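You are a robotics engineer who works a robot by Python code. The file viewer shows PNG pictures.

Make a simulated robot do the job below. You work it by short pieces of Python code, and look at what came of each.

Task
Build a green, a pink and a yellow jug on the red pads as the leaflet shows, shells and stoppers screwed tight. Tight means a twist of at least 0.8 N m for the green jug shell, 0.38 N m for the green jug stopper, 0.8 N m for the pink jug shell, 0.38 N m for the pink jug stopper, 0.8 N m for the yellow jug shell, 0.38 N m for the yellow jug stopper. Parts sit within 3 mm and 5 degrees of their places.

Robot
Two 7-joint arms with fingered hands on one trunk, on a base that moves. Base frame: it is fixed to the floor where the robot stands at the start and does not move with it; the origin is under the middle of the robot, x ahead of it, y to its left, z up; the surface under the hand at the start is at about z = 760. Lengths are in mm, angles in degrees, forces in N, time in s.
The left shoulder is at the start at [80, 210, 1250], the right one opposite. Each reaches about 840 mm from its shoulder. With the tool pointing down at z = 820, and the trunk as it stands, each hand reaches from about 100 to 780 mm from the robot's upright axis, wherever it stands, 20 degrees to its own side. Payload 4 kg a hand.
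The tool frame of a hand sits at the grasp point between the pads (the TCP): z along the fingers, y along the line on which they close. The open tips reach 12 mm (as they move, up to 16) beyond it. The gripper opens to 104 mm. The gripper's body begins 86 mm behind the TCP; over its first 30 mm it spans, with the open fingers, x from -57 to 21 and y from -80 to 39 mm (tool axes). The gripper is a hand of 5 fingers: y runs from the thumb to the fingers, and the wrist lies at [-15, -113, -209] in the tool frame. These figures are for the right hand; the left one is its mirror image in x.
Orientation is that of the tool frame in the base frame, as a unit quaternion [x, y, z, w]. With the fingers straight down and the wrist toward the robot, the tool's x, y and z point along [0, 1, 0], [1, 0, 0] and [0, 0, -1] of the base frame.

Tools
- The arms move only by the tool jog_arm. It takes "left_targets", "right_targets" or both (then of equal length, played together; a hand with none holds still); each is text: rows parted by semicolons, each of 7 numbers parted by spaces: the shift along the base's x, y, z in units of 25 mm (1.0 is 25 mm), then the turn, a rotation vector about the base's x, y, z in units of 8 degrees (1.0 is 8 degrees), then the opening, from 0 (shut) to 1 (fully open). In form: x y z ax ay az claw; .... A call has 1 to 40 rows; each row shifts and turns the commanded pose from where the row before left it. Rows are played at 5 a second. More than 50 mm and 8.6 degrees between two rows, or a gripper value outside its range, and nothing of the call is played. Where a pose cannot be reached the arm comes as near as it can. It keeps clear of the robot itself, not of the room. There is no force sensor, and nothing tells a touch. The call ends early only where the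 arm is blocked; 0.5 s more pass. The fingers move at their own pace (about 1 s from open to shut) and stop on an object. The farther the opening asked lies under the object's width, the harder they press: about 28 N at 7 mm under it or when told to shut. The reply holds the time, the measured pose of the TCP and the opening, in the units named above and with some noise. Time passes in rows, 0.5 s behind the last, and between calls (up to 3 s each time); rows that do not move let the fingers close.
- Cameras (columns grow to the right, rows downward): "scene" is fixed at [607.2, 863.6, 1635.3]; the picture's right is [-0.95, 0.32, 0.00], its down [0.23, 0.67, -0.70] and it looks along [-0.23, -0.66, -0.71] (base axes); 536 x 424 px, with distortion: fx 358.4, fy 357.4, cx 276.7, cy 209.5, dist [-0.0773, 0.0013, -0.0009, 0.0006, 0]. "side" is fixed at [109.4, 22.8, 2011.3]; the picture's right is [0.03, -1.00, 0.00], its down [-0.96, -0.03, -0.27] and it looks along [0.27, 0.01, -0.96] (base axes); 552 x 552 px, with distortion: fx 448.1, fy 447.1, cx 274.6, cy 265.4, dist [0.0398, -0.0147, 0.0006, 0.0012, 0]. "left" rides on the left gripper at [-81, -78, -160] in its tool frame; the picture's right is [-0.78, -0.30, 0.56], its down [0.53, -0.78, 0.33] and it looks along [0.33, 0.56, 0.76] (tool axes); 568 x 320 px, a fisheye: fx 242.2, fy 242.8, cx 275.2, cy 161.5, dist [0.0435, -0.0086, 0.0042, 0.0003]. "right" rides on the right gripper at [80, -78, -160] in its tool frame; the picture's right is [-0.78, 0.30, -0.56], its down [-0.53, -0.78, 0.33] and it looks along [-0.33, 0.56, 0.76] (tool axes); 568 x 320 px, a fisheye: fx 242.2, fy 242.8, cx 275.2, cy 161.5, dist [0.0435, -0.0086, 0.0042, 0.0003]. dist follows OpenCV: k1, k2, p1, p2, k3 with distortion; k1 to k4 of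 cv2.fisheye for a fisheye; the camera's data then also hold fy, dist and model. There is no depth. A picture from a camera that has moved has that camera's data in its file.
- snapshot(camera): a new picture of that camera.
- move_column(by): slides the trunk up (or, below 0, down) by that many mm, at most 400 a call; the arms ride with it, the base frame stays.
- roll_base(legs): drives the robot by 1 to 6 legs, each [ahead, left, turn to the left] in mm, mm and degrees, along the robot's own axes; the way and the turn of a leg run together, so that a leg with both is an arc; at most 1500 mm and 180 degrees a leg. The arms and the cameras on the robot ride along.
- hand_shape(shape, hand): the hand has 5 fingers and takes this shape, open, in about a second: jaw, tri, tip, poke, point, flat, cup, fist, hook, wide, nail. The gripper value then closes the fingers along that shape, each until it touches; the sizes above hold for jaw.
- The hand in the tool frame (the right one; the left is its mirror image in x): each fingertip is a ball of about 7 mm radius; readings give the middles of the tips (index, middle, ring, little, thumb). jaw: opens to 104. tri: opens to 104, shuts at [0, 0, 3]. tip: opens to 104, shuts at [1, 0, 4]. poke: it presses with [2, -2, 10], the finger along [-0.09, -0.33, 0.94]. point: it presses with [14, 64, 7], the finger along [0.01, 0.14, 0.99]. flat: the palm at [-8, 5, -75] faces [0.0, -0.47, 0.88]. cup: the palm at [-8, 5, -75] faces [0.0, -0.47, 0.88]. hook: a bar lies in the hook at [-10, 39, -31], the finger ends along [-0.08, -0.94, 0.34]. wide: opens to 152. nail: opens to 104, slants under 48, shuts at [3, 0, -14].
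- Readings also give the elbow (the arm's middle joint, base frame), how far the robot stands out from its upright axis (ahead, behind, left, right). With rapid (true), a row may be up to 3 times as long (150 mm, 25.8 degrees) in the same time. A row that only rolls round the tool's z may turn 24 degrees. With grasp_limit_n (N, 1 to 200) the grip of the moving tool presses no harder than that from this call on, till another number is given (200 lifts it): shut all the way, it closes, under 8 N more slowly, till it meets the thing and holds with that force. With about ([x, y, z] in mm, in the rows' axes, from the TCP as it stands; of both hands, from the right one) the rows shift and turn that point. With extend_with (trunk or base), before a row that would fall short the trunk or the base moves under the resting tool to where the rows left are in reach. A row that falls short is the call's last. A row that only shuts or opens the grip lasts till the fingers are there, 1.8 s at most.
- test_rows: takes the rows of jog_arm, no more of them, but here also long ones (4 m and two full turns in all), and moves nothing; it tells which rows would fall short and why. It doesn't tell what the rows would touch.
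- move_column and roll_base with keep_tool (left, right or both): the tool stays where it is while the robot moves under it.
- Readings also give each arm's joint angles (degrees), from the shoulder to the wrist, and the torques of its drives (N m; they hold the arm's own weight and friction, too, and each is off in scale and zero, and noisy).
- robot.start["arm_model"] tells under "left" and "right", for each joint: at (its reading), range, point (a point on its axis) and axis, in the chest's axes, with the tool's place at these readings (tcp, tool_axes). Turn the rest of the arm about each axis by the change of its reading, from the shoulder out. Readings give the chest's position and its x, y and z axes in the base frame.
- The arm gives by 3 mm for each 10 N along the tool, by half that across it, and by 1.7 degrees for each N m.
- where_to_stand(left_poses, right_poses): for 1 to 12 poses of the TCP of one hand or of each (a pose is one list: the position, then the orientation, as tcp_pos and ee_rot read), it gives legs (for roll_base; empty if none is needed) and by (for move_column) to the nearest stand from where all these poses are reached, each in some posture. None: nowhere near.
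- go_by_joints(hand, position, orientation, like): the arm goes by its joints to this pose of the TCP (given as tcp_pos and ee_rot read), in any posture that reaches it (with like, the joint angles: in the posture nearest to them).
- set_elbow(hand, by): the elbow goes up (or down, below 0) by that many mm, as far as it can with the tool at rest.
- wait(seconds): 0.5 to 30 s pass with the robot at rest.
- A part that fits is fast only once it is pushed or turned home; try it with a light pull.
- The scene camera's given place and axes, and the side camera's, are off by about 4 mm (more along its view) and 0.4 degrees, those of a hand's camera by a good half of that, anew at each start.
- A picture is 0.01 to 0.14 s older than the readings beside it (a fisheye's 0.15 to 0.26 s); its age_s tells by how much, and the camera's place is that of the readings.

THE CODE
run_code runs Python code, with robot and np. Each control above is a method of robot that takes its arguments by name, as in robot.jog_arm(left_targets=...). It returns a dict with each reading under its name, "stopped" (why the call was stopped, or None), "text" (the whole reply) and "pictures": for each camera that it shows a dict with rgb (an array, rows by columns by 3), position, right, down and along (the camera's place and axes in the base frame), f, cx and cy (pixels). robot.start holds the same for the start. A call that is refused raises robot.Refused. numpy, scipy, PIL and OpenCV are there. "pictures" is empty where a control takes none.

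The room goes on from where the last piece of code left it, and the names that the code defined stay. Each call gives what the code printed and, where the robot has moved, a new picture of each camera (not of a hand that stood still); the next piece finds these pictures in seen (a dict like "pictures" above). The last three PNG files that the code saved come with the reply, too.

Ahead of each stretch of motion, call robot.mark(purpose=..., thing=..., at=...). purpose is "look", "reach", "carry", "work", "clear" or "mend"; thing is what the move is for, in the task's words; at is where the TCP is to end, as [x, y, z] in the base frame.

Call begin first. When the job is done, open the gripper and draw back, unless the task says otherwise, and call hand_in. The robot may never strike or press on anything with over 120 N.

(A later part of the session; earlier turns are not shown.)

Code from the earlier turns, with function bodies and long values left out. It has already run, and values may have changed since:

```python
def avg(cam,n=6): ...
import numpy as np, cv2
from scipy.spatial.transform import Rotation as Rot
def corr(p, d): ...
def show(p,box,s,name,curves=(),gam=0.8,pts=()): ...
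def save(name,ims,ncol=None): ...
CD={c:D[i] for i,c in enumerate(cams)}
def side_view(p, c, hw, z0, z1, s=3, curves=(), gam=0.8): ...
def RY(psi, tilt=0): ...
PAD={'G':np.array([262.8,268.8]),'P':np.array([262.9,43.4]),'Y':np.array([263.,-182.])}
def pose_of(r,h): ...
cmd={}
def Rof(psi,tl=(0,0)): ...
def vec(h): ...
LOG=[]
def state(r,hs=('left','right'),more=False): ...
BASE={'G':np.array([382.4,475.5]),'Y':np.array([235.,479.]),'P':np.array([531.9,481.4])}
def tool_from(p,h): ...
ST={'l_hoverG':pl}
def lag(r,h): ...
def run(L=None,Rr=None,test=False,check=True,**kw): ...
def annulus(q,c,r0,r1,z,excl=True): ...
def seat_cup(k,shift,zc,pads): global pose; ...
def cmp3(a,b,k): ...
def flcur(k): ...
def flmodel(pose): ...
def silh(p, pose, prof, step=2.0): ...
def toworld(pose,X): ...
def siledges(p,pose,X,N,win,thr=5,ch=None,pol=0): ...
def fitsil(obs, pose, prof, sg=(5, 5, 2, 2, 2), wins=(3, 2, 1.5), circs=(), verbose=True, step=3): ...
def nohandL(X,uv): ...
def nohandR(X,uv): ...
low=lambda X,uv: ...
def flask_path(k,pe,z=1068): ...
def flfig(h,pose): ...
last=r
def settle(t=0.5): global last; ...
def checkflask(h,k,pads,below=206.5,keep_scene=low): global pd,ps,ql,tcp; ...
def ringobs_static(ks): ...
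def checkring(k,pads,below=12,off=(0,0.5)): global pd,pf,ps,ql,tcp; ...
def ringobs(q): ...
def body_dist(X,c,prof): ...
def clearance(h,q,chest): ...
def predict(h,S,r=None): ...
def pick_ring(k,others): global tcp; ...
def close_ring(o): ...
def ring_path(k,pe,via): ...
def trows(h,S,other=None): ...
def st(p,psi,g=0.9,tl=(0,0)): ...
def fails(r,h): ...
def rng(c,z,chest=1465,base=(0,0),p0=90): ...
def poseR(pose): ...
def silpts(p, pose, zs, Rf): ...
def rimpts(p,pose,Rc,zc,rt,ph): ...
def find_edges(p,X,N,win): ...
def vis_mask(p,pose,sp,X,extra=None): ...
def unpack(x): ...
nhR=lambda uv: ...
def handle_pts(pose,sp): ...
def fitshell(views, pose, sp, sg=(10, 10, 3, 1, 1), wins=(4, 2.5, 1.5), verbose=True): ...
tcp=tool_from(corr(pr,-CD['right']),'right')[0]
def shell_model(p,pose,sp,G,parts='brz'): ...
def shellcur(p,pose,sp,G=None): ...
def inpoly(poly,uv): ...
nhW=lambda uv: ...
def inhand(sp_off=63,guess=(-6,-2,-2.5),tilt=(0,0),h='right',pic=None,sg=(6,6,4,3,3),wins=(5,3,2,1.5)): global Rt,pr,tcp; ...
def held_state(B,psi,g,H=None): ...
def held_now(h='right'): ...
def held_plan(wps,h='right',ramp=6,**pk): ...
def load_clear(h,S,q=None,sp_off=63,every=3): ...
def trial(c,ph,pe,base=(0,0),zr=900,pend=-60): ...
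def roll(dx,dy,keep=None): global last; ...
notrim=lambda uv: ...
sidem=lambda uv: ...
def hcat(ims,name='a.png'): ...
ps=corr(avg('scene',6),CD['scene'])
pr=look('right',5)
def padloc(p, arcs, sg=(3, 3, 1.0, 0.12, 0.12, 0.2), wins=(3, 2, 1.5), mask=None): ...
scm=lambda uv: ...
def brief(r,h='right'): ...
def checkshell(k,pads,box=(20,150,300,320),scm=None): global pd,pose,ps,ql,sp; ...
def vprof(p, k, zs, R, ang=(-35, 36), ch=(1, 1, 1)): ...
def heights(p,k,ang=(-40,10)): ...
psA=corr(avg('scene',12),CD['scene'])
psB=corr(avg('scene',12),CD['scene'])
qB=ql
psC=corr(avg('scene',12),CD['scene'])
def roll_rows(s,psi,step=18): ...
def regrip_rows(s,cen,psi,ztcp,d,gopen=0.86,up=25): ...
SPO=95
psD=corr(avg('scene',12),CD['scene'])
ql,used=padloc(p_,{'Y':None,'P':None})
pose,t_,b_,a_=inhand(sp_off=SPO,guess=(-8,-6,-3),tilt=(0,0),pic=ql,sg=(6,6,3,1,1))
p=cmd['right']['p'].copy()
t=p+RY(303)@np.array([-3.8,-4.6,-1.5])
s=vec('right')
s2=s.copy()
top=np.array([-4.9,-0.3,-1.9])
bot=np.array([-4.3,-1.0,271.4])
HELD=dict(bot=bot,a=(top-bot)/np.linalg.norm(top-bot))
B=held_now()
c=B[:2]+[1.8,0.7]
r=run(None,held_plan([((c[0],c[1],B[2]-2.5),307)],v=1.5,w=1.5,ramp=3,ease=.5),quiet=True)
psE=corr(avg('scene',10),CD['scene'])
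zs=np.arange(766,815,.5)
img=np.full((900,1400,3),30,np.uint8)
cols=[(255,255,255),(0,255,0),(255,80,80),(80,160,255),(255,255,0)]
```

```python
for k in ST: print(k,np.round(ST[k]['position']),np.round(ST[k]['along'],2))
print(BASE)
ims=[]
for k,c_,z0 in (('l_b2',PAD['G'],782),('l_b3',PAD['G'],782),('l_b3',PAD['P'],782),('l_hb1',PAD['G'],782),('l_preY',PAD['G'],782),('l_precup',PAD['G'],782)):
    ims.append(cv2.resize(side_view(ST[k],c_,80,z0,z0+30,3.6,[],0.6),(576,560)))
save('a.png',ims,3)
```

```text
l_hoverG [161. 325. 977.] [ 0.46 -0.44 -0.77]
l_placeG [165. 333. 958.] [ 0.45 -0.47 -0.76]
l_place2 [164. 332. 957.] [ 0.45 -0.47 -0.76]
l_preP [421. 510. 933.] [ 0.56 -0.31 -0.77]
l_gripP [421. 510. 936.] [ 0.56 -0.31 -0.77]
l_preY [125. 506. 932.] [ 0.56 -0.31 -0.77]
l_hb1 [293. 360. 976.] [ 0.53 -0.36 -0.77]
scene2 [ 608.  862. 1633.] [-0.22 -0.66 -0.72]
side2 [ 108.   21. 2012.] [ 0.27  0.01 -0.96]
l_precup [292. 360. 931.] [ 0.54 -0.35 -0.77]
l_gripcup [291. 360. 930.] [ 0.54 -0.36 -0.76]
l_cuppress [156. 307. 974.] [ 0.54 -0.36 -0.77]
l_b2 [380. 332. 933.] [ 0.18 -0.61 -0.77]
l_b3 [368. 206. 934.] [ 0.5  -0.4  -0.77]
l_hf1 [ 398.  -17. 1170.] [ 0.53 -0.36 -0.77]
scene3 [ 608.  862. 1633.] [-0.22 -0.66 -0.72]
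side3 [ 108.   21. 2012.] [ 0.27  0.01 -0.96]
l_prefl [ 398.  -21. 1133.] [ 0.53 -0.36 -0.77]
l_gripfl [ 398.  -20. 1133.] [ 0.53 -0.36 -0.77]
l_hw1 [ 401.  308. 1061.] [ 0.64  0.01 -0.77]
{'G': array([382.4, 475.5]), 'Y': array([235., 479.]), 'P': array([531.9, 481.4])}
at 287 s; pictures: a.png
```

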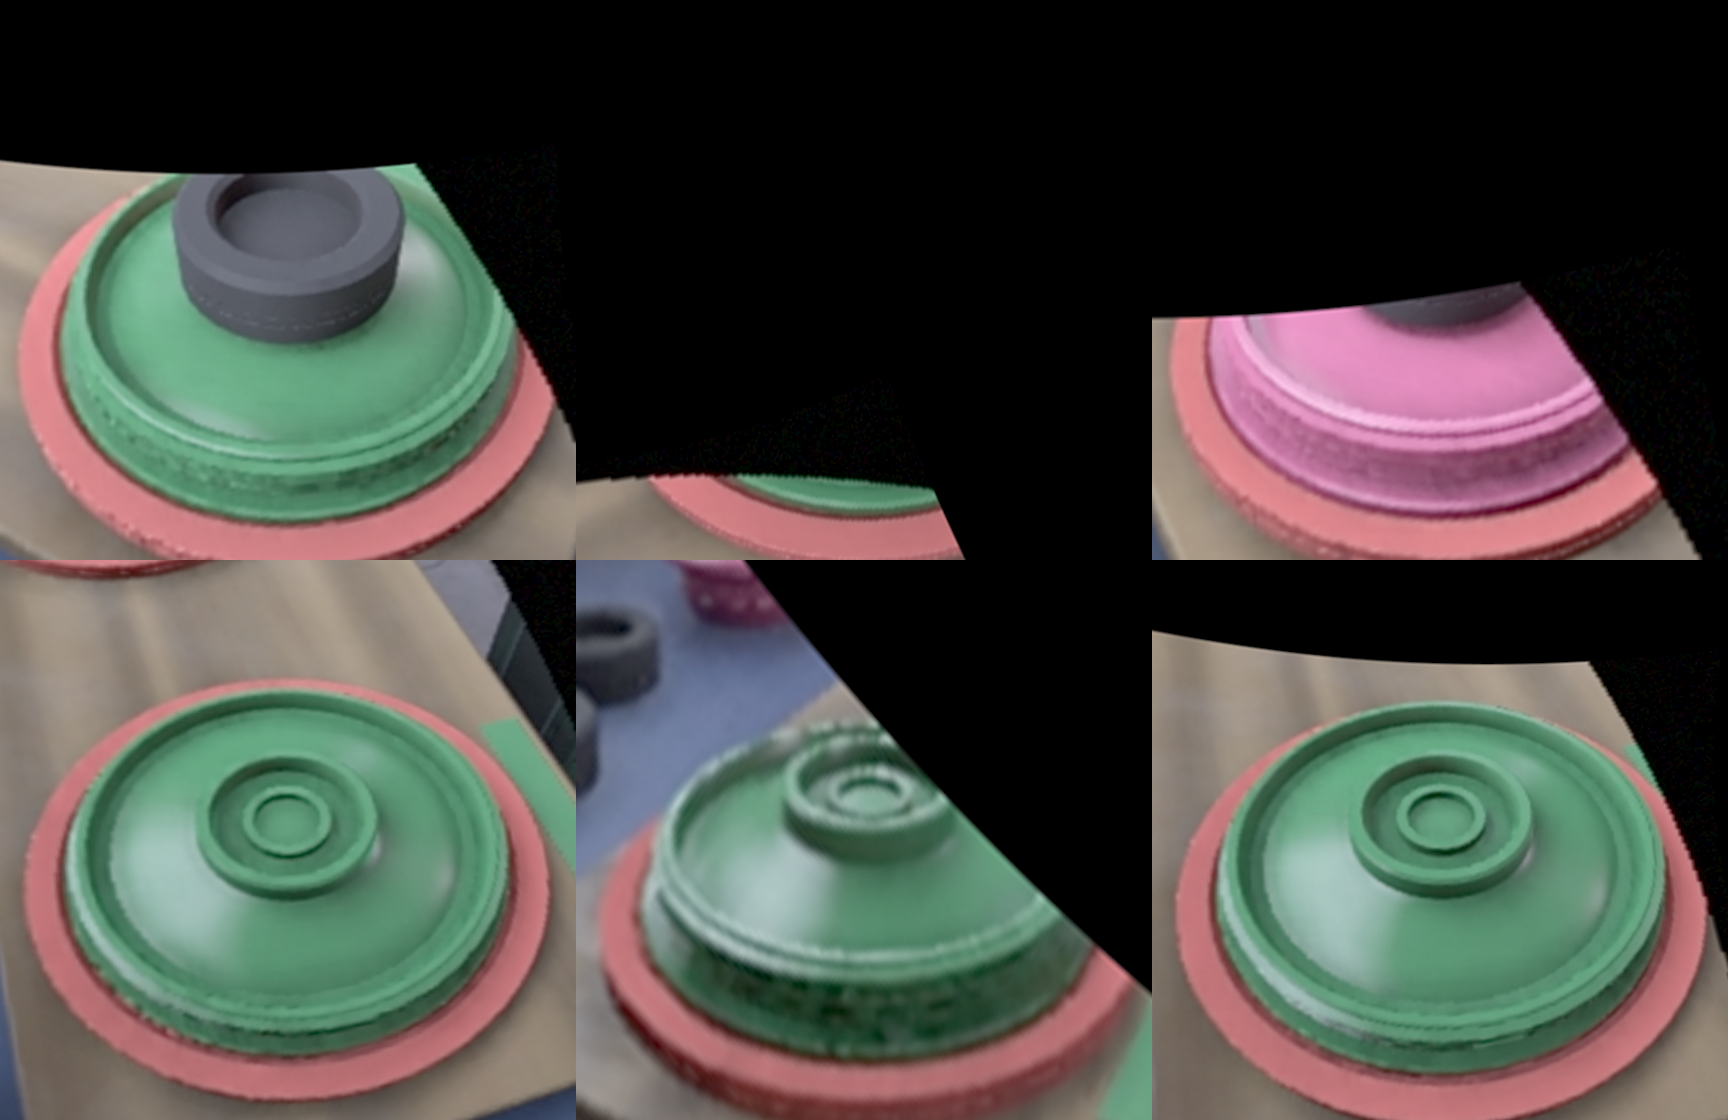

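```python
robot.mark(purpose='work',thing='yellow jug shell',at=[262.,-181.,1067.])
B=held_now(); c=B[:2]+[1.0,-0.8]
for pe in (277,255,233,211):
    r=run(None,held_plan([((c[0],c[1],793.6),pe)],w=7.5,ramp=3,ease=.5),quiet=True); brief(r)
    if lag(r,'right')[2]>0.9: break
psF=corr(avg('scene',10),CD['scene']); print('now',heights(psF,'Y'),'before pull',heights(psB,'Y'))
hcat([show(q_,(243,130,297,180),10,None,[],0.8) for q_ in (psB,psE,psF)])
```

```text
["right joints allow a turn about the tool's z of: [180.0, -90.0]"]
t 288.3 Bz 793.6 psi 277.0 dpos [0.3 1.7 4.5] lag [-0.42 -0.03  0.45] w 99.6 tq [0.91, 8.76, 1.94, 1.05, 0.06, -0.35, 0.04] thumb [-1.1, -58.2, 1.9] idx [6.7, 56.2, 2.5]
["right joints allow a turn about the tool's z of: [150.0, -110.0]"]
t 289.6 Bz 793.6 psi 255.0 dpos [2.  1.3 4.1] lag [-0.3   0.24  0.3 ] w 99.6 tq [0.74, 8.76, 1.45, 0.34, -0.36, -0.51, -0.02] thumb [1.6, -59.0, 1.9] idx [5.6, 56.8, 2.6]
["right joints allow a turn about the tool's z of: [130.0, -130.0]"]
t 290.7 Bz 793.6 psi 233.0 dpos [1.1 0.7 5.7] lag [-0.21  0.14  0.53] w 99.2 tq [1.0, 9.42, 1.93, 1.09, -0.16, -0.13, 0.09] thumb [-0.3, -59.5, 1.1] idx [5.6, 56.8, 2.6]
["right joints allow a turn about the tool's z of: [110.0, -150.0]"]
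t 292.0 Bz 793.6 psi 211.0 dpos [0.9 2.  4.5] lag [-0.12  0.12  0.33] w 99.1 tq [0.1, 9.06, 1.99, 0.49, 0.02, -0.04, -0.01] thumb [-0.3, -59.5, 1.1] idx [5.6, 56.8, 2.6]
now (np.float64(797.13), np.float64(788.54)) before pull (np.float64(796.16), np.float64(801.68))
at 292 s; pictures: scene, right, side, a.png
```

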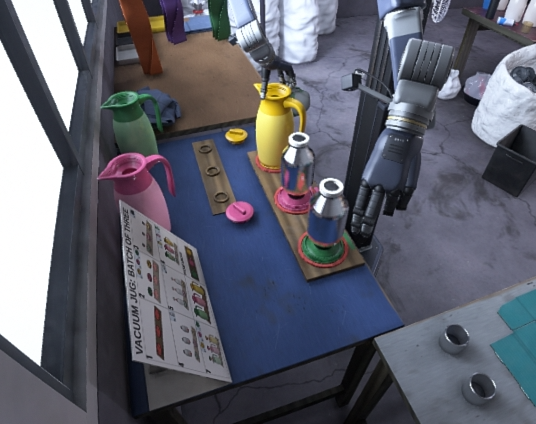

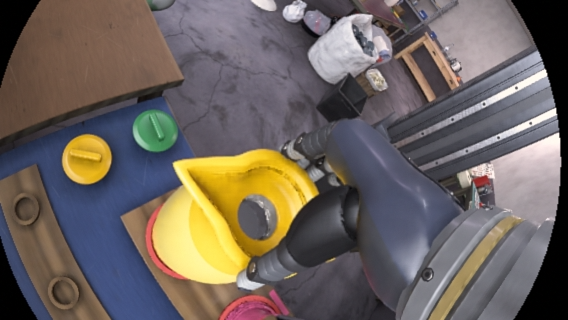

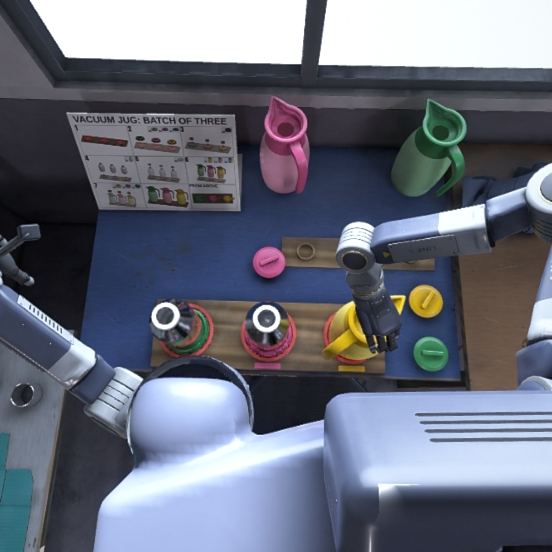

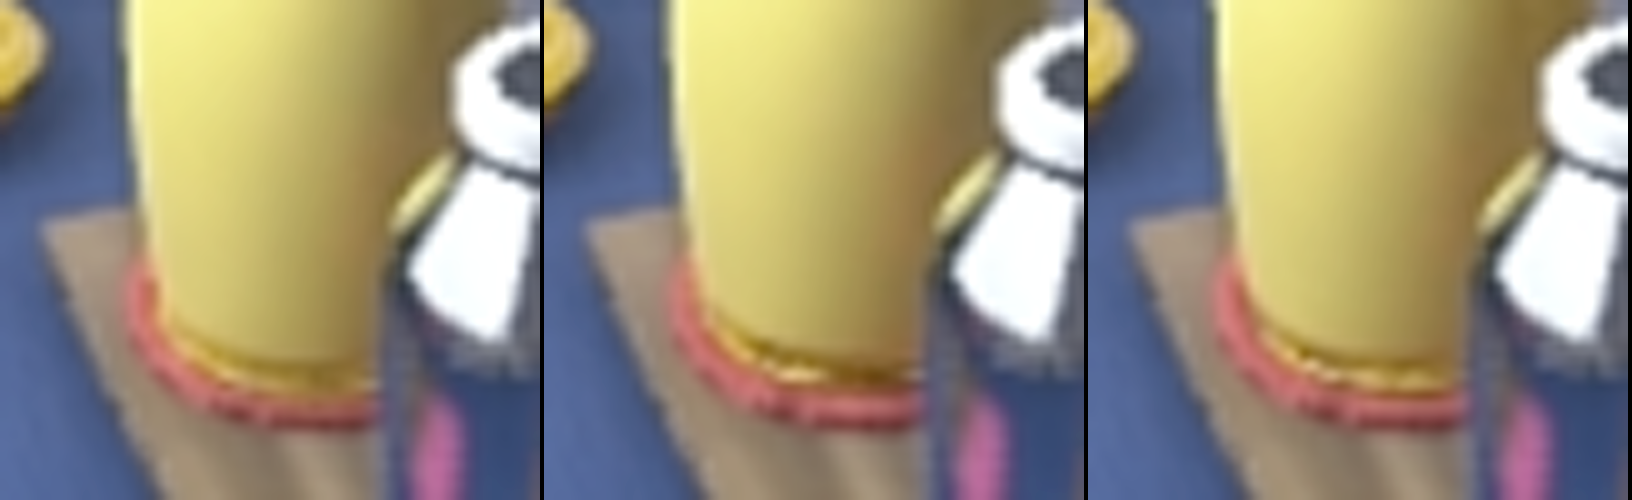

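```python
z=793.6
for pe in (181,151,121,91,61):
    z-=0.25
    r=run(None,held_plan([((c[0],c[1],z),pe)],w=8,ramp=3,ease=.2),quiet=True); brief(r)
    if lag(r,'right')[2]>0.9: break
psG=corr(avg('scene',10),CD['scene']); print('now',heights(psG,'Y'),'before pull',heights(psB,'Y'))
hcat([show(q_,(243,130,297,180),10,None,[],0.8) for q_ in (psB,psF,psG)])
```

```text
["right joints allow a turn about the tool's z of: [80.0, -180.0]"]
t 293.2 Bz 793.4 psi 181.0 dpos [2.  1.5 4.2] lag [-0.04  0.09  0.3 ] w 99.2 tq [0.72, 9.17, 1.78, 0.83, -0.08, -0.18, 0.06] thumb [-1.0, -59.3, 2.4] idx [5.6, 56.8, 2.6]
["right joints allow a turn about the tool's z of: [50.0, -210.0]"]
t 294.5 Bz 793.1 psi 151.0 dpos [1.3 0.8 4.2] lag [-0.02 -0.11  0.34] w 99.1 tq [1.33, 9.67, 1.64, 0.58, -0.44, -0.37, -0.09] thumb [-0.6, -59.6, 2.5] idx [5.6, 56.8, 2.6]
["right joints allow a turn about the tool's z of: [20.0, -240.0]"]
t 295.7 Bz 792.9 psi 121.0 dpos [2.8 2.3 5.8] lag [-0.3   0.    0.58] w 99.1 tq [0.56, 8.76, 1.72, 1.47, -0.01, -0.19, 0.07] thumb [-0.6, -59.6, 2.5] idx [5.6, 56.8, 2.6]
["right joints allow a turn about the tool's z of: [30.0, 0.0]"]
t 296.9 Bz 792.6 psi 91.0 dpos [3.  0.9 4.8] lag [-0.15 -0.22  0.6 ] w 99.2 tq [-0.06, 7.52, 0.68, 1.51, 0.21, 0.16, -0.04] thumb [-1.4, -59.6, 1.6] idx [5.5, 56.3, 3.0]
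["right joints allow a turn about the tool's z of: [0.0, -300.0]"]
t 298.0 Bz 792.4 psi 61.0 dpos [0.9 4.  4.7] lag [-0.1   0.07  0.51] w 99.1 tq [-0.21, 4.79, 1.0, 2.92, -0.05, 0.16, 0.08] thumb [-1.4, -59.6, 1.6] idx [5.5, 56.3, 3.0]
now (np.float64(795.02), np.float64(788.02)) before pull (np.float64(796.16), np.float64(801.68))
at 298 s; pictures: scene, right, side, a.png
```

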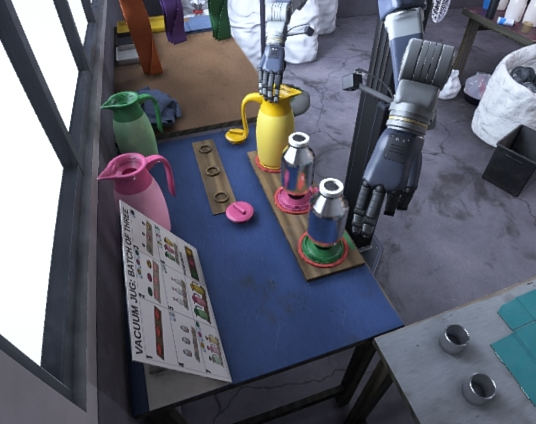

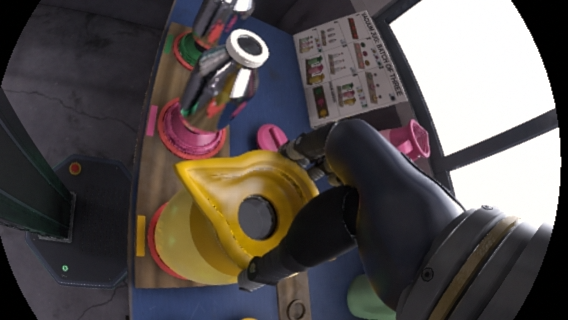

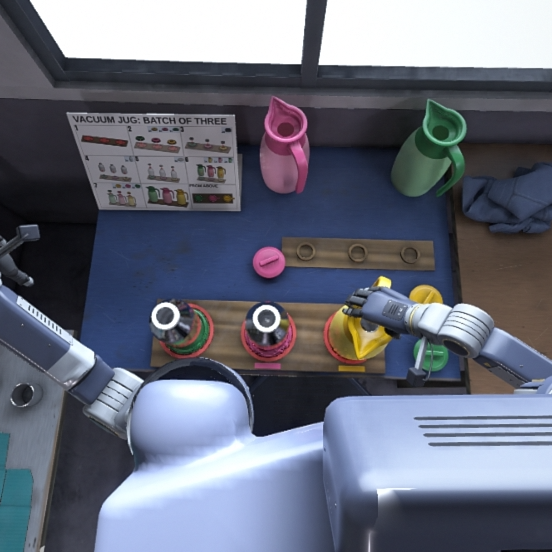

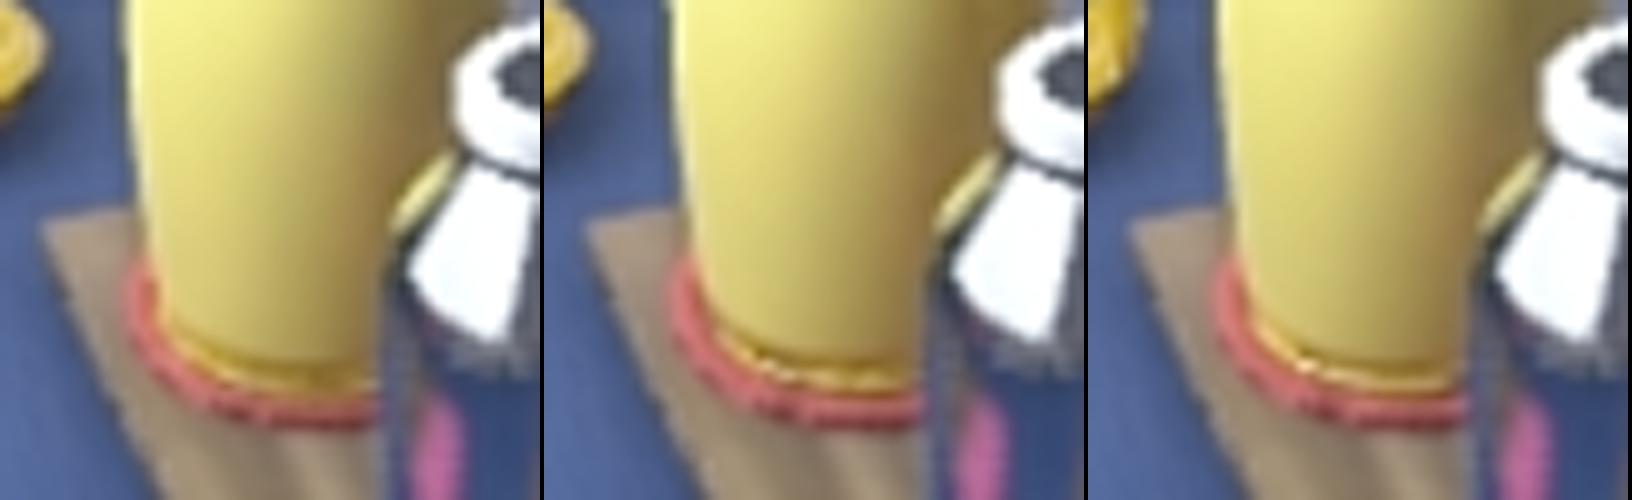

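```python
state(last,['right'],more=True)
for pe in (45,31,15,0,-25): print(pe,fails(trows('right',held_plan([((c[0],c[1],z-.5),pe)],w=7.5,ramp=3,ease=.3)),'right'))
zs=np.arange(766,815,.5)
img=np.full((900,1400,3),30,np.uint8)
for j,q_ in enumerate((psA,psB,psE,psF,psG)):
    v=vprof(q_,'Y',zs,63.8,(-25,15))
    for ch,y0 in ((1,0),(2,450)):
        P_=np.c_[(zs-766)*28,y0+440-v[:,ch]*(2 if ch==1 else 3)].astype(np.int32); cv2.polylines(img,[P_],False,cols[j],1,cv2.LINE_AA)
for z_ in range(770,815,5): cv2.line(img,((z_-766)*28,0),((z_-766)*28,900),(70,70,70)); cv2.putText(img,str(z_),((z_-766)*28,895),0,.6,(255,255,255))
save('c.png',[img])
o=checkshell('Y','YP',box=(100,90,330,320))
```

```text
right t 298.0 pos [ 256.  -172.9 1068.4] cmd [ 255.12 -176.86 1063.74] dpos [0.88 3.96 4.66] psi 61.0 drot [-0.1   0.07  0.51] w 99.1 elb [54.8, -537.4, 1261.1]
   tips [[5.5, 56.3, 3.0], [-10.8, 52.0, 3.9], [-26.7, 50.2, -0.1], [-42.4, 49.6, -14.9], [-1.4, -59.6, 1.6]] 
   q [93.1, 46.0, -139.8, 127.3, -148.3, 52.2, 173.0] tq [-0.21, 4.79, 1.0, 2.92, -0.05, 0.16, 0.08] chest [-0.9, -99.6, 1461.6]
45 ([1, 2], '(row 2: joint 1, 3, 7 at its end (1 is at the shoulder); short by 1.0 mm and 5.0 degrees; ')
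31 ([1, 2, 3, 4], '(row 2: joint 1, 3, 7 at its end (1 is at the shoulder); short by 2.0 mm and 6.0 degrees; ')
15 ([1, 2, 3, 4, 5, 6], '(row 2: joint 1, 3, 7 at its end (1 is at the shoulder); short by 1.0 mm and 6.0 degrees; ')
0 ([1, 2, 3, 4, 5, 6, 7, 8], '(row 2: joint 1, 3, 7 at its end (1 is at the shoulder); short by 1.0 mm and 6.0 degrees; ')
-25 ([1, 2, 3, 4, 5, 6, 7, 8, 9, 10, 11], '(row 2: joint 1, 3, 7 at its end (1 is at the shoulder); short by 1.0 mm and 7.0 degrees; ')
padloc [-7.97  1.44 -0.26  0.71 -0.01 -2.55] n [27, 34] med 1.03
shell [ 261.07 -183.21  793.37   -1.5    -1.01] sd [0.22 0.22 0.33 0.07 0.07] n [112] med 0.57
rim in tool [-5.79 -1.05 -1.29] bottom in tool [ -7.08  -3.5  272.  ]
bottom rel pad [-1.2 -1.9] z by arm 796.8 tilt [-1.5  -1.01] | tcp d [-3.6  4.3  1.4]
at 298 s; pictures: scene, side, c.png, a.png, b.png
```

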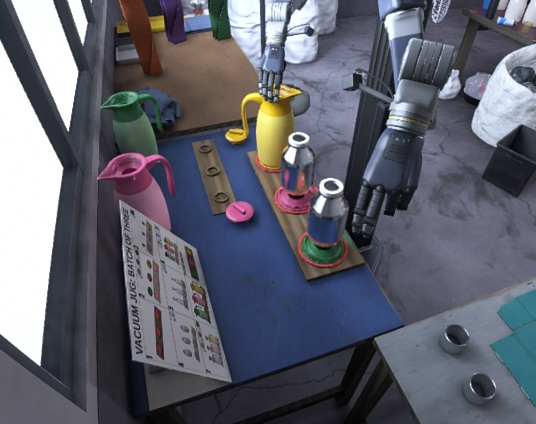

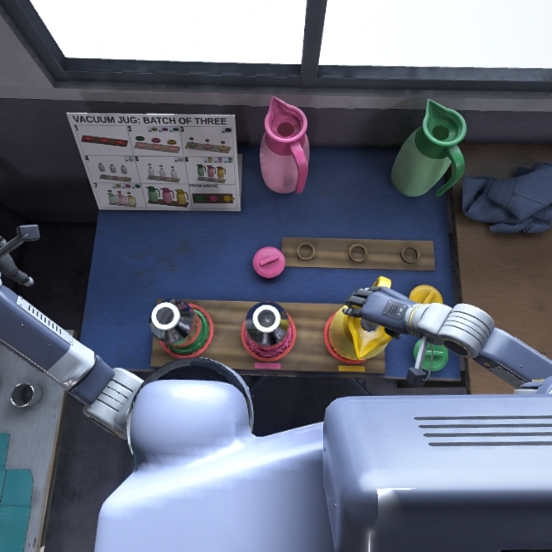

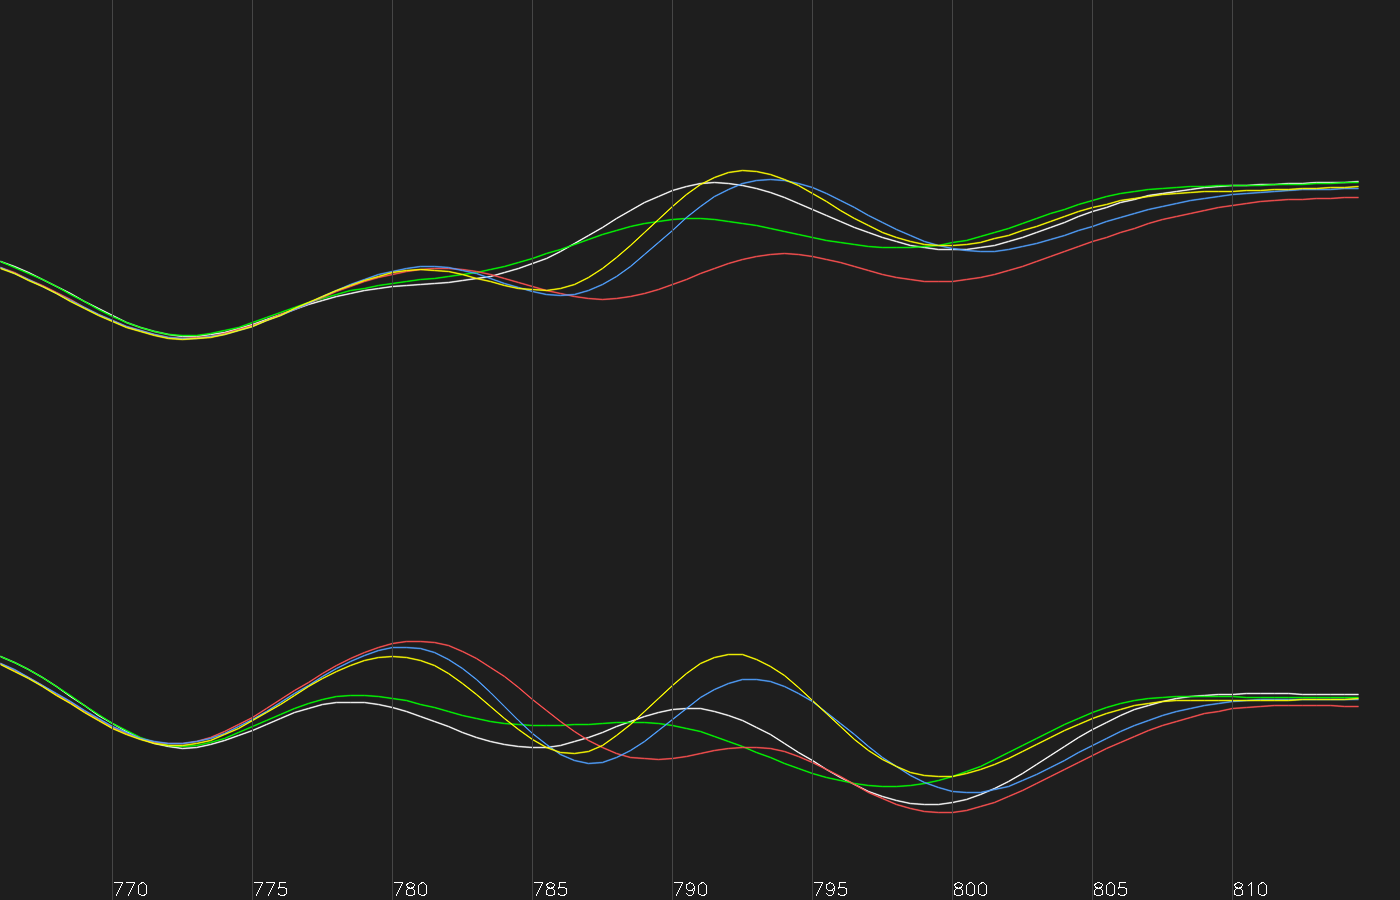

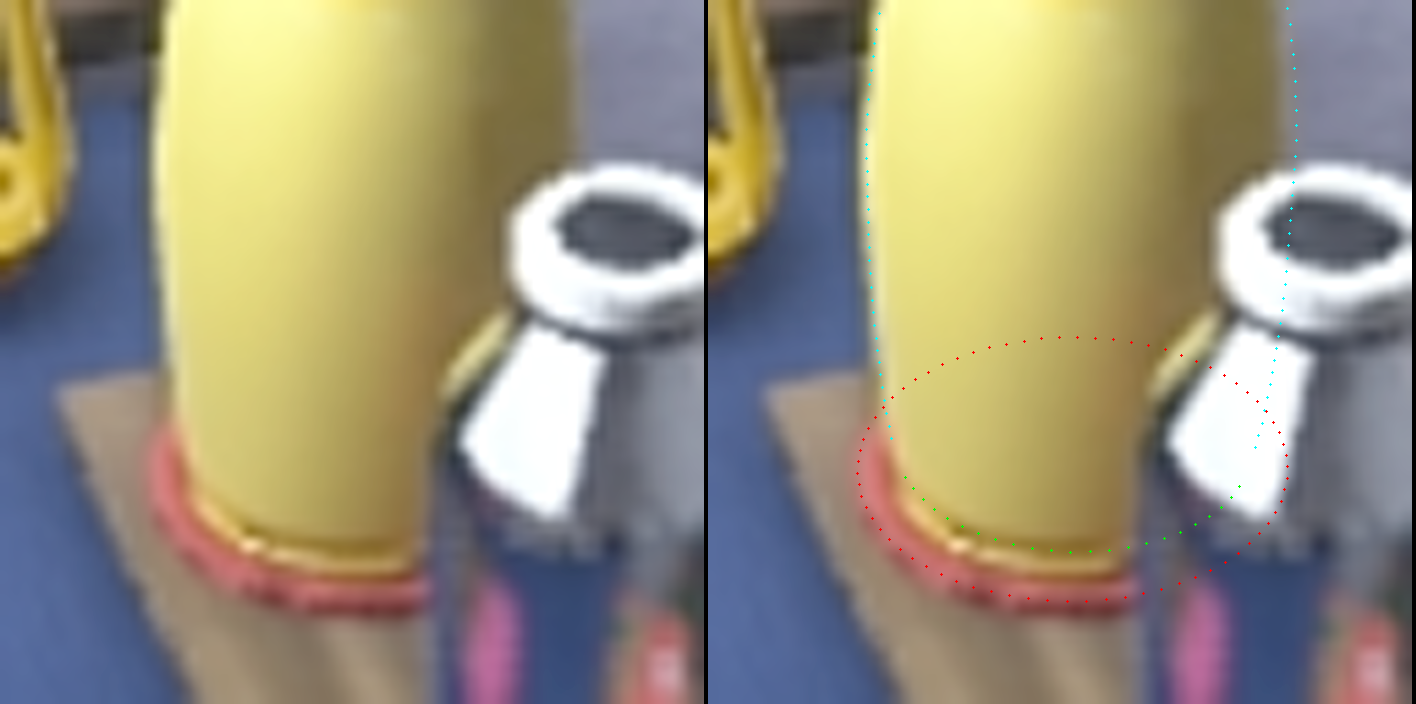

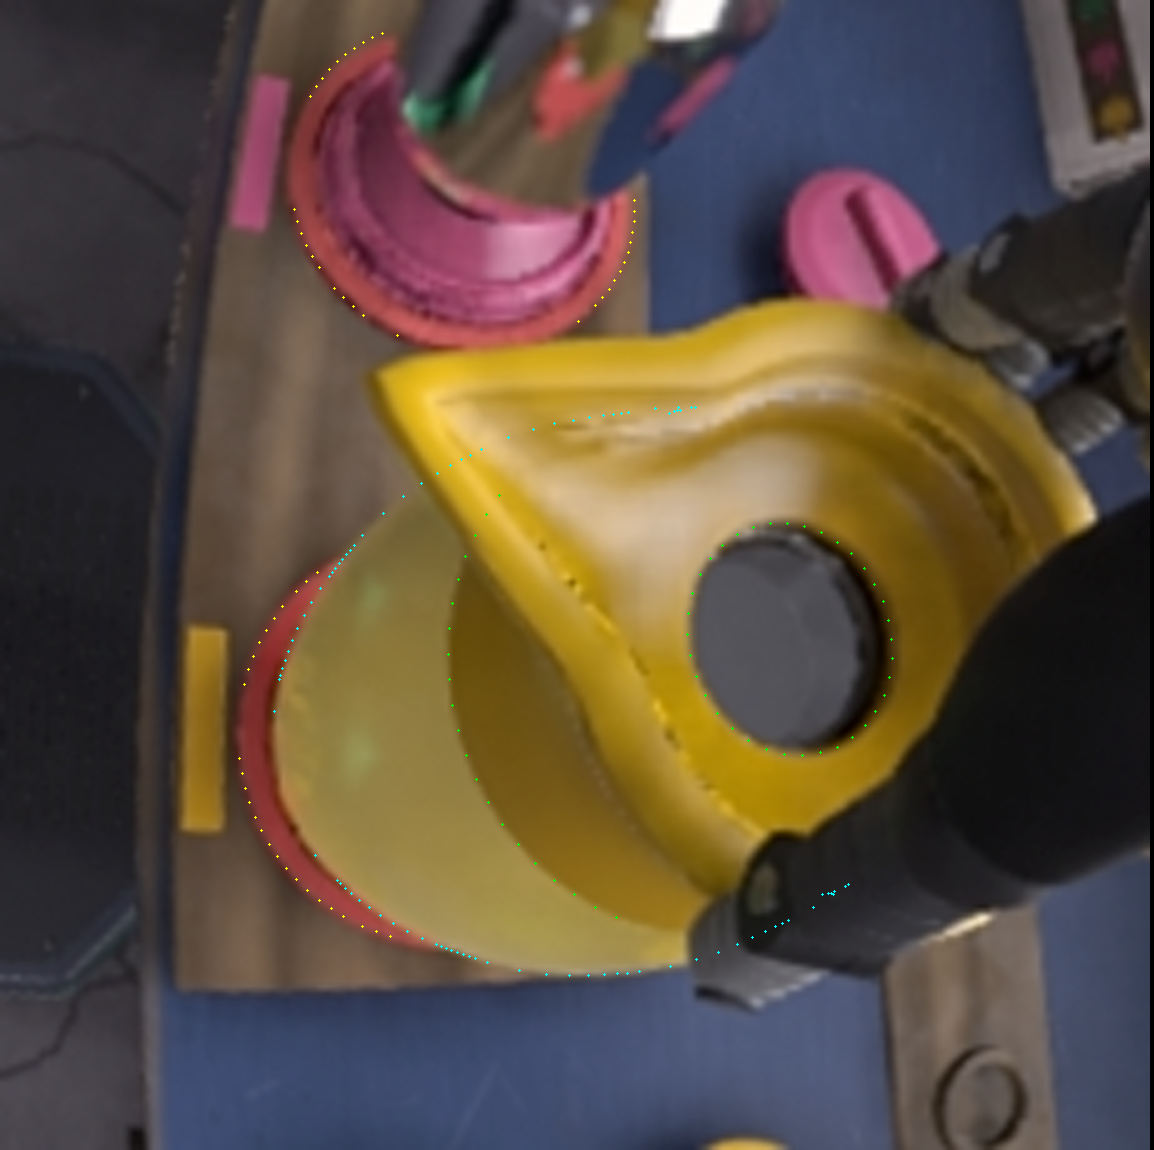

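```python
cen=np.array([262.3,-181.3]); zrim=797.0+273.3
s=held_state(np.r_[held_now()[:2],795.5],61,.55)
for ps_ in (278,262):
    RG=regrip_rows(s,cen,ps_,zrim-2.3,np.array([1.5,1.0,1.5]))
    g0=RG[-1].copy(); g0[4]=.55; H0=dict(bot=np.array([-5.5,-2,271.]),a=np.array([0,0,-1.])); B0=g0[:3]+RY(ps_)@H0['bot']
    A_=np.arange(ps_-20,-50,-20); ST_=np.array([held_state(B0,a_,.55,H0) for a_ in A_])
    SS=np.r_[[s],RG,ST_]; f,why=fails(trows('right',SS[:40]),'right'); print(ps_,len(SS),[SS[i][3] for i in f],why)
```

```text
278 40 [np.float64(38.0), np.float64(18.0), np.float64(-2.0), np.float64(-22.0), np.float64(-42.0)] (row 36: joint 1, 3, 7 at its end (1 is at the shoulder); short by 2.0 mm and 16.0 degrees
262 38 [np.float64(42.0), np.float64(22.0), np.float64(2.0), np.float64(-18.0), np.float64(-38.0)] (row 34: joint 1, 3, 7 at its end (1 is at the shoulder); short by 1.0 mm and 12.0 degrees
at 298 s; pictures: scene, side
```

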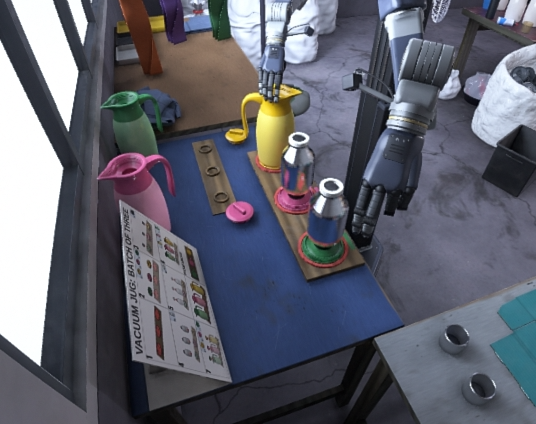

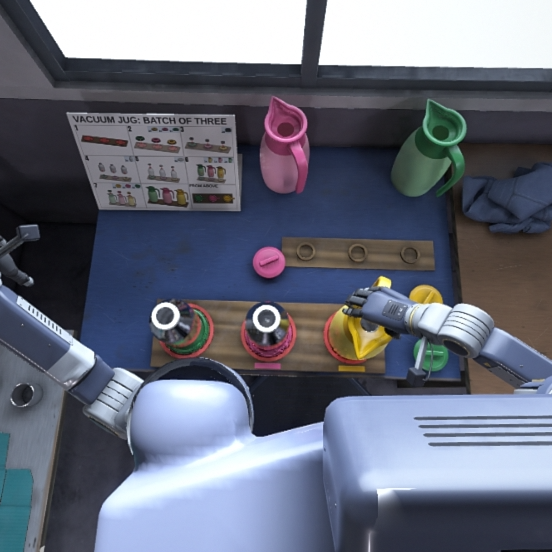

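```python
def regrip(k,psi,spo,zb,d=(1.8,0.5,1.5),unload=2.5,cen=None):
    global SPO,HELD,pose
    B=held_now(); s=held_state(B+[0,0,unload],cmd['right']['psi'],cmd['right']['g'])
    RG=regrip_rows(s,PAD[k] if cen is None else cen,psi,zb+273.3-2.3,np.array(d))
    r=run(None,np.r_[[s],RG],quiet=True); r=settle(); state(r,['right']); print('q',r['right_joint angles'])
    SPO=spo
    pose,t_,b_,a_=inhand(sp_off=SPO,guess=(-5.5,-1.5,-2.3),tilt=(0,0),sg=(6,6,1.5,1,1))
    e=t_-[-5.3,-1.0,-2.3]; ray_=np.array([-85,77,158.])/158; e=e-ray_*e[2]*.5   # half of a height error is taken as scale error
    if np.abs(e).max()>7: print('large offset',e); hcat([show(pr,(130,90,370,320),5,None,shellcur(pr,pose,psi+SPO),0.8)]); return
    s=vec('right'); s[:3]+=RY(psi)@e; s[4]=0.76; s2=s.copy(); s2[4]=0.55
    r=run(None,np.array([s,s2]),quiet=True); r=settle()
    pose,t_,b_,a_=inhand(sp_off=SPO,guess=(-5.3,-1,-2),tilt=(0,0),sg=(6,6,1.5,1,1))
    b2=t_+[0,0,273.3]; b2[:2]=t_[:2]+.5*(b_[:2]-t_[:2]); HELD=dict(bot=b2,a=(t_-b2)/np.linalg.norm(t_-b2)); brief(r); print('held',held_now())
    hcat([show(pr,(130,90,370,320),4,None,shellcur(pr,pose,psi+SPO),0.8)])
regrip('Y',280,236,797.0)
```

```text
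["right joints allow a turn about the tool's z of: [220.0, -80.0]"]
right t 305.4 pos [ 268.8 -183.5 1066.4] cmd [ 266.19 -182.8  1066.5 ] dpos [ 2.61 -0.7  -0.1 ] psi 280.0 drot [-0.26  0.32  0.21] w 125.1 elb [377.9, -298.4, 1419.2]
q [-5.9, 80.1, -124.6, 104.5, -99.1, 95.6, 16.4]
shell [ 260.39 -174.39  792.66    1.79    0.49] sd [0.24 0.41 0.56 0.14 0.09] n [90] med 1.45
rim in tool [-7.85 -2.42  1.91] bottom in tool [ -7.05 -11.64 275.05]
["right joints allow a turn about the tool's z of: [220.0, -80.0]"]
shell [ 261.66 -181.85  797.45   -0.66   -1.12] sd [0.19 0.22 0.31 0.07 0.06] n [131] med 0.54
rim in tool [-9.59 -3.74 -3.12] bottom in tool [ -3.48   3.68 270.01]
t 307.9 Bz 794.2 psi 280.0 dpos [0.3 0.4 0.9] lag [0.77 0.41 0.1 ] w 90.0 tq [0.44, 9.41, 1.83, 1.85, 0.62, 1.53, -0.01] thumb [1.6, -60.8, 0.8] idx [5.8, 48.5, 5.1]
held [ 257.94 -181.74  794.21]
at 308 s; pictures: scene, right, side, a.png
```

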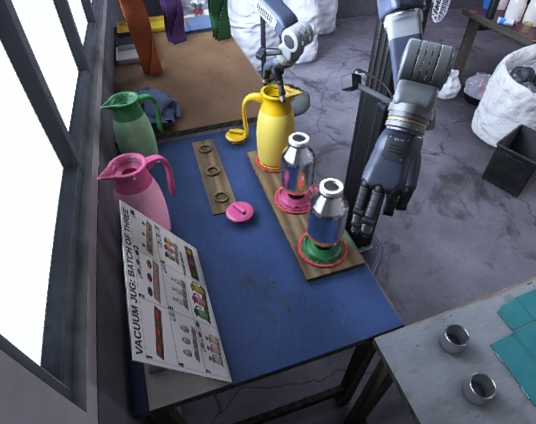

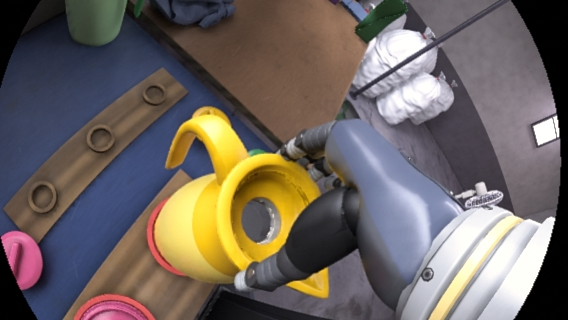

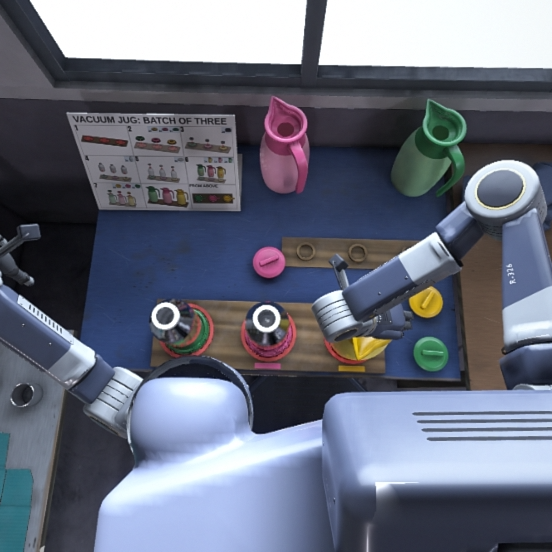

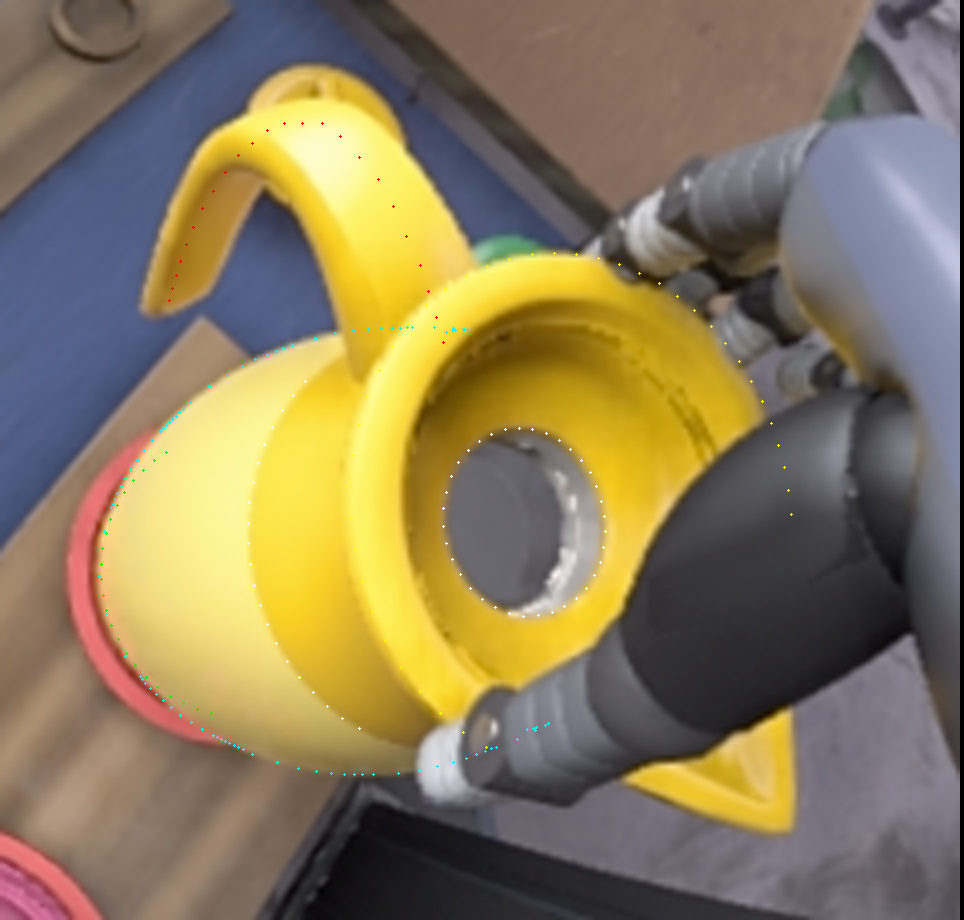

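```python
print('tcp-cmd',tcp-cmd['right']['p'])
for t_0,v,rr in LOG:
    if t_0<95:
        p_,R_=pose_of(rr,'left'); vv=v['left']
        if np.linalg.norm(vv[:2]-[262,0])<300 and vv[2]<800: print(t_0,vv[:5].round(1),'dz %.1f'%(p_[2]-vv[2]),'lag',np.degrees(Rot.from_matrix(R_@Rof(vv[3],vv[5:7]).T).as_rotvec()).round(2),'tq7',rr['left_joint torques'][6])
hcat([show(q_,(228,188,290,252),9,None,[],0.55) for q_ in (qB,ql,pr)])
```

```text
tcp-cmd [ 2.03 -0.02  3.07]
13.9 [258.7 273.1 793.8 -75.    0.7] dz 5.8 lag [ 0.04  0.14 -0.17] tq7 -0.2
15.4 [258.  271.7 789.8 -75.    0.7] dz 9.3 lag [ 0.19 -0.07  0.17] tq7 -0.01
18.6 [259.3 270.  793.  -75.    0.7] dz 5.1 lag [-0.4  -0.03 -0.05] tq7 -0.03
19.9 [259.6 270.5 796.  -83.    0.7] dz 3.9 lag [-0.14  0.13  0.34] tq7 -0.07
21.6 [ 260.6  271.6  796.  -105.     0.7] dz 3.7 lag [-0.35  0.37  0.41] tq7 -0.16
23.4 [ 262.   272.2  796.  -127.     0.7] dz 3.8 lag [0.18 0.17 1.94] tq7 -1.09
24.6 [ 261.   271.   799.5 -126.     1. ] dz 0.1 lag [ 0.02 -0.16 -0.25] tq7 -0.03
40.8 [259.   41.5 796.  -60.    0.7] dz 3.7 lag [-0.36  0.02  0.02] tq7 -0.13
42.3 [257.6  41.6 795.3 -80.    0.7] dz 3.5 lag [-0.11 -0.01  1.14] tq7 -0.5
43.6 [ 256.7   43.1  795.3 -100.     0.7] dz 3.7 lag [-0.46  0.04  1.74] tq7 -0.78
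44.8 [ 258.    43.4  796.  -115.     0.7] dz 2.6 lag [-0.46  0.57  3.21] tq7 -1.74
46.0 [ 258.    43.4  798.  -112.     1. ] dz -0.2 lag [ 0.11 -0.02  0.21] tq7 0.0
60.5 [ 258.1 -180.9  797.   -80.     0.7] dz 2.0 lag [-0.23 -0.02 -0.02] tq7 -0.04
62.0 [ 258.3 -179.6  797.   -98.     0.7] dz 2.2 lag [-0.1   0.24  0.66] tq7 -0.25
63.5 [ 258.9 -178.5  797.  -116.     0.7] dz 3.2 lag [-0.43  0.69  2.93] tq7 -1.84
64.6 [ 258.9 -178.5  799.  -113.     1. ] dz -0.4 lag [-0.09  0.14  0.16] tq7 -0.02
84.6 [ 435.5  236.1  774.5 -105.     0.7] dz 0.1 lag [0.24 0.08 0.05] tq7 0.05
85.9 [ 435.5  236.1  774.5 -105.     0.3] dz -0.1 lag [0.24 0.08 0.05] tq7 0.0
at 308 s; pictures: a.png
```

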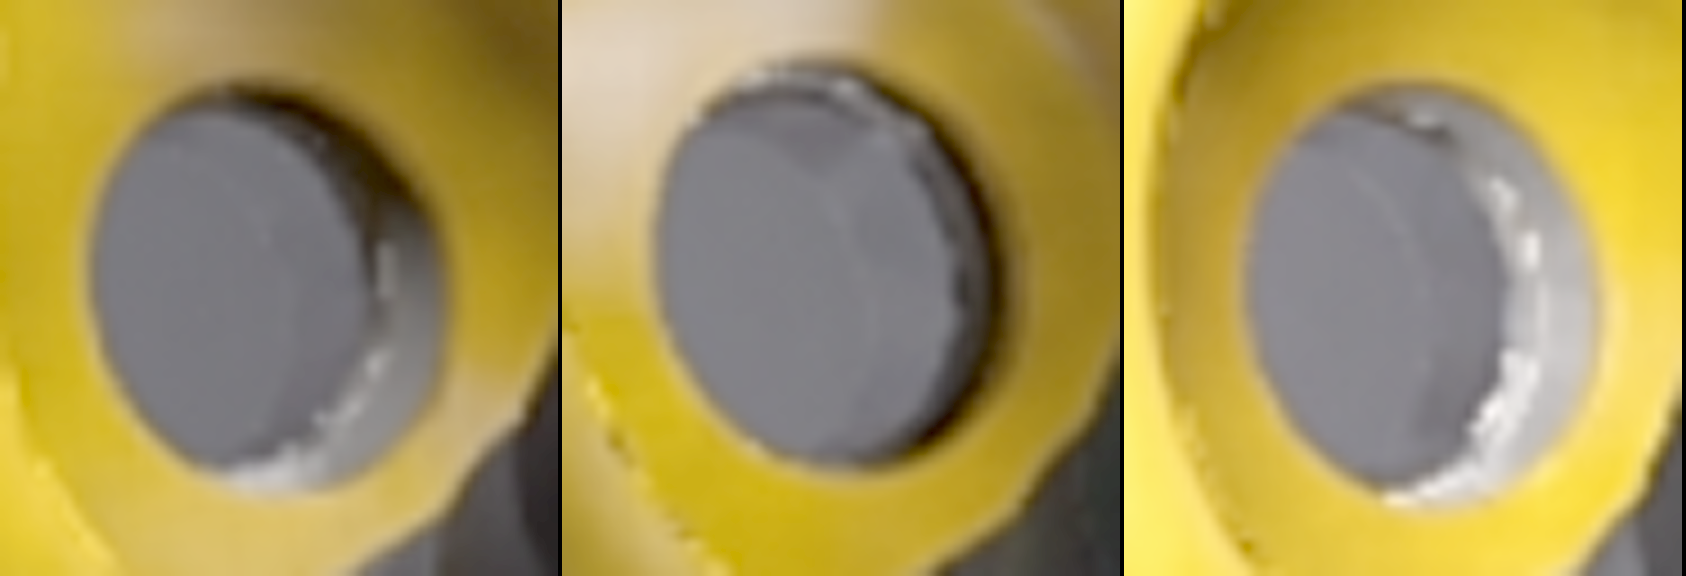

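```python
top=np.array([-9.6,-3.7,-3.1]); bot=np.array([-3.9,3.0,270.1]); HELD=dict(bot=bot,a=(top-bot)/np.linalg.norm(top-bot))
B=held_now(); print(B); c=np.array([260.6,-181.6]); z=B[2]-1.0
def tcpavg(h='right',n=4): 
    q_=avg(h,n); return tool_from(q_,h)
for pe in (255,230,205,180):
    z-=0.15
    r=run(None,held_plan([((c[0],c[1],z),pe)],w=7,ramp=3,ease=.3),quiet=True); brief(r)
    if lag(r,'right')[2]>1.0: break
settle(); brief(last)
o=checkshell('Y','Y',box=(100,90,330,320)); print(heights(ps,'Y'))
```

```text
[ 261.06 -184.27  794.29]
["right joints allow a turn about the tool's z of: [200.0, -100.0]"]
t 309.1 Bz 793.1 psi 255.0 dpos [ 2.3 -1.3  3.2] lag [0.53 0.07 0.41] w 90.3 tq [0.67, 8.98, 1.17, 1.04, 0.19, 0.69, 0.1] thumb [-1.0, -61.3, 1.1] idx [5.8, 48.5, 5.1]
["right joints allow a turn about the tool's z of: [170.0, -120.0]"]
t 310.3 Bz 793.0 psi 230.0 dpos [2.7 0.  3.2] lag [ 0.51 -0.27  0.59] w 90.2 tq [0.6, 8.8, 1.92, 0.87, 0.42, 0.84, 0.16] thumb [0.7, -61.0, 1.5] idx [5.9, 47.5, 4.8]
["right joints allow a turn about the tool's z of: [150.0, -150.0]"]
t 311.6 Bz 792.8 psi 205.0 dpos [ 2.6 -0.9  2.8] lag [ 0.12 -0.25  0.57] w 90.7 tq [0.49, 8.62, 1.91, 1.17, 0.39, 0.56, 0.14] thumb [-1.1, -60.9, 1.5] idx [6.0, 48.5, 5.5]
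["right joints allow a turn about the tool's z of: [120.0, -170.0]"]
t 313.0 Bz 792.7 psi 180.0 dpos [ 2.4 -0.1  2.3] lag [ 0.17 -0.47  0.65] w 89.8 tq [1.17, 9.12, 2.87, 1.7, 0.4, 0.26, 0.07] thumb [0.2, -61.2, 0.5] idx [6.3, 47.8, 5.1]
t 313.5 Bz 792.7 psi 180.0 dpos [ 2.3 -0.4  2.3] lag [ 0.09 -0.39  0.73] w 89.8 tq [0.71, 9.09, 2.44, 1.78, 0.48, 0.31, 0.12] thumb [0.2, -61.2, 0.5] idx [6.3, 47.8, 5.1]
padloc [-1.46 -0.36  1.14  0.03  0.02  0.02] n [29] med 0.55
shell [ 264.07 -182.35  794.16    0.43   -0.04] sd [0.2  0.19 0.33 0.05 0.06] n [132] med 0.50
rim in tool [-10.7   -4.35  -3.62] bottom in tool [ -6.32   3.74 269.52]
bottom rel pad [ 1.8 -1.1] z by arm 795.7 tilt [ 0.43 -0.04] | tcp d [ 2.8 -3.9  0.8]
(np.float64(796.62), np.float64(787.69))
at 313 s; pictures: scene, right, side, a.png, b.png
```

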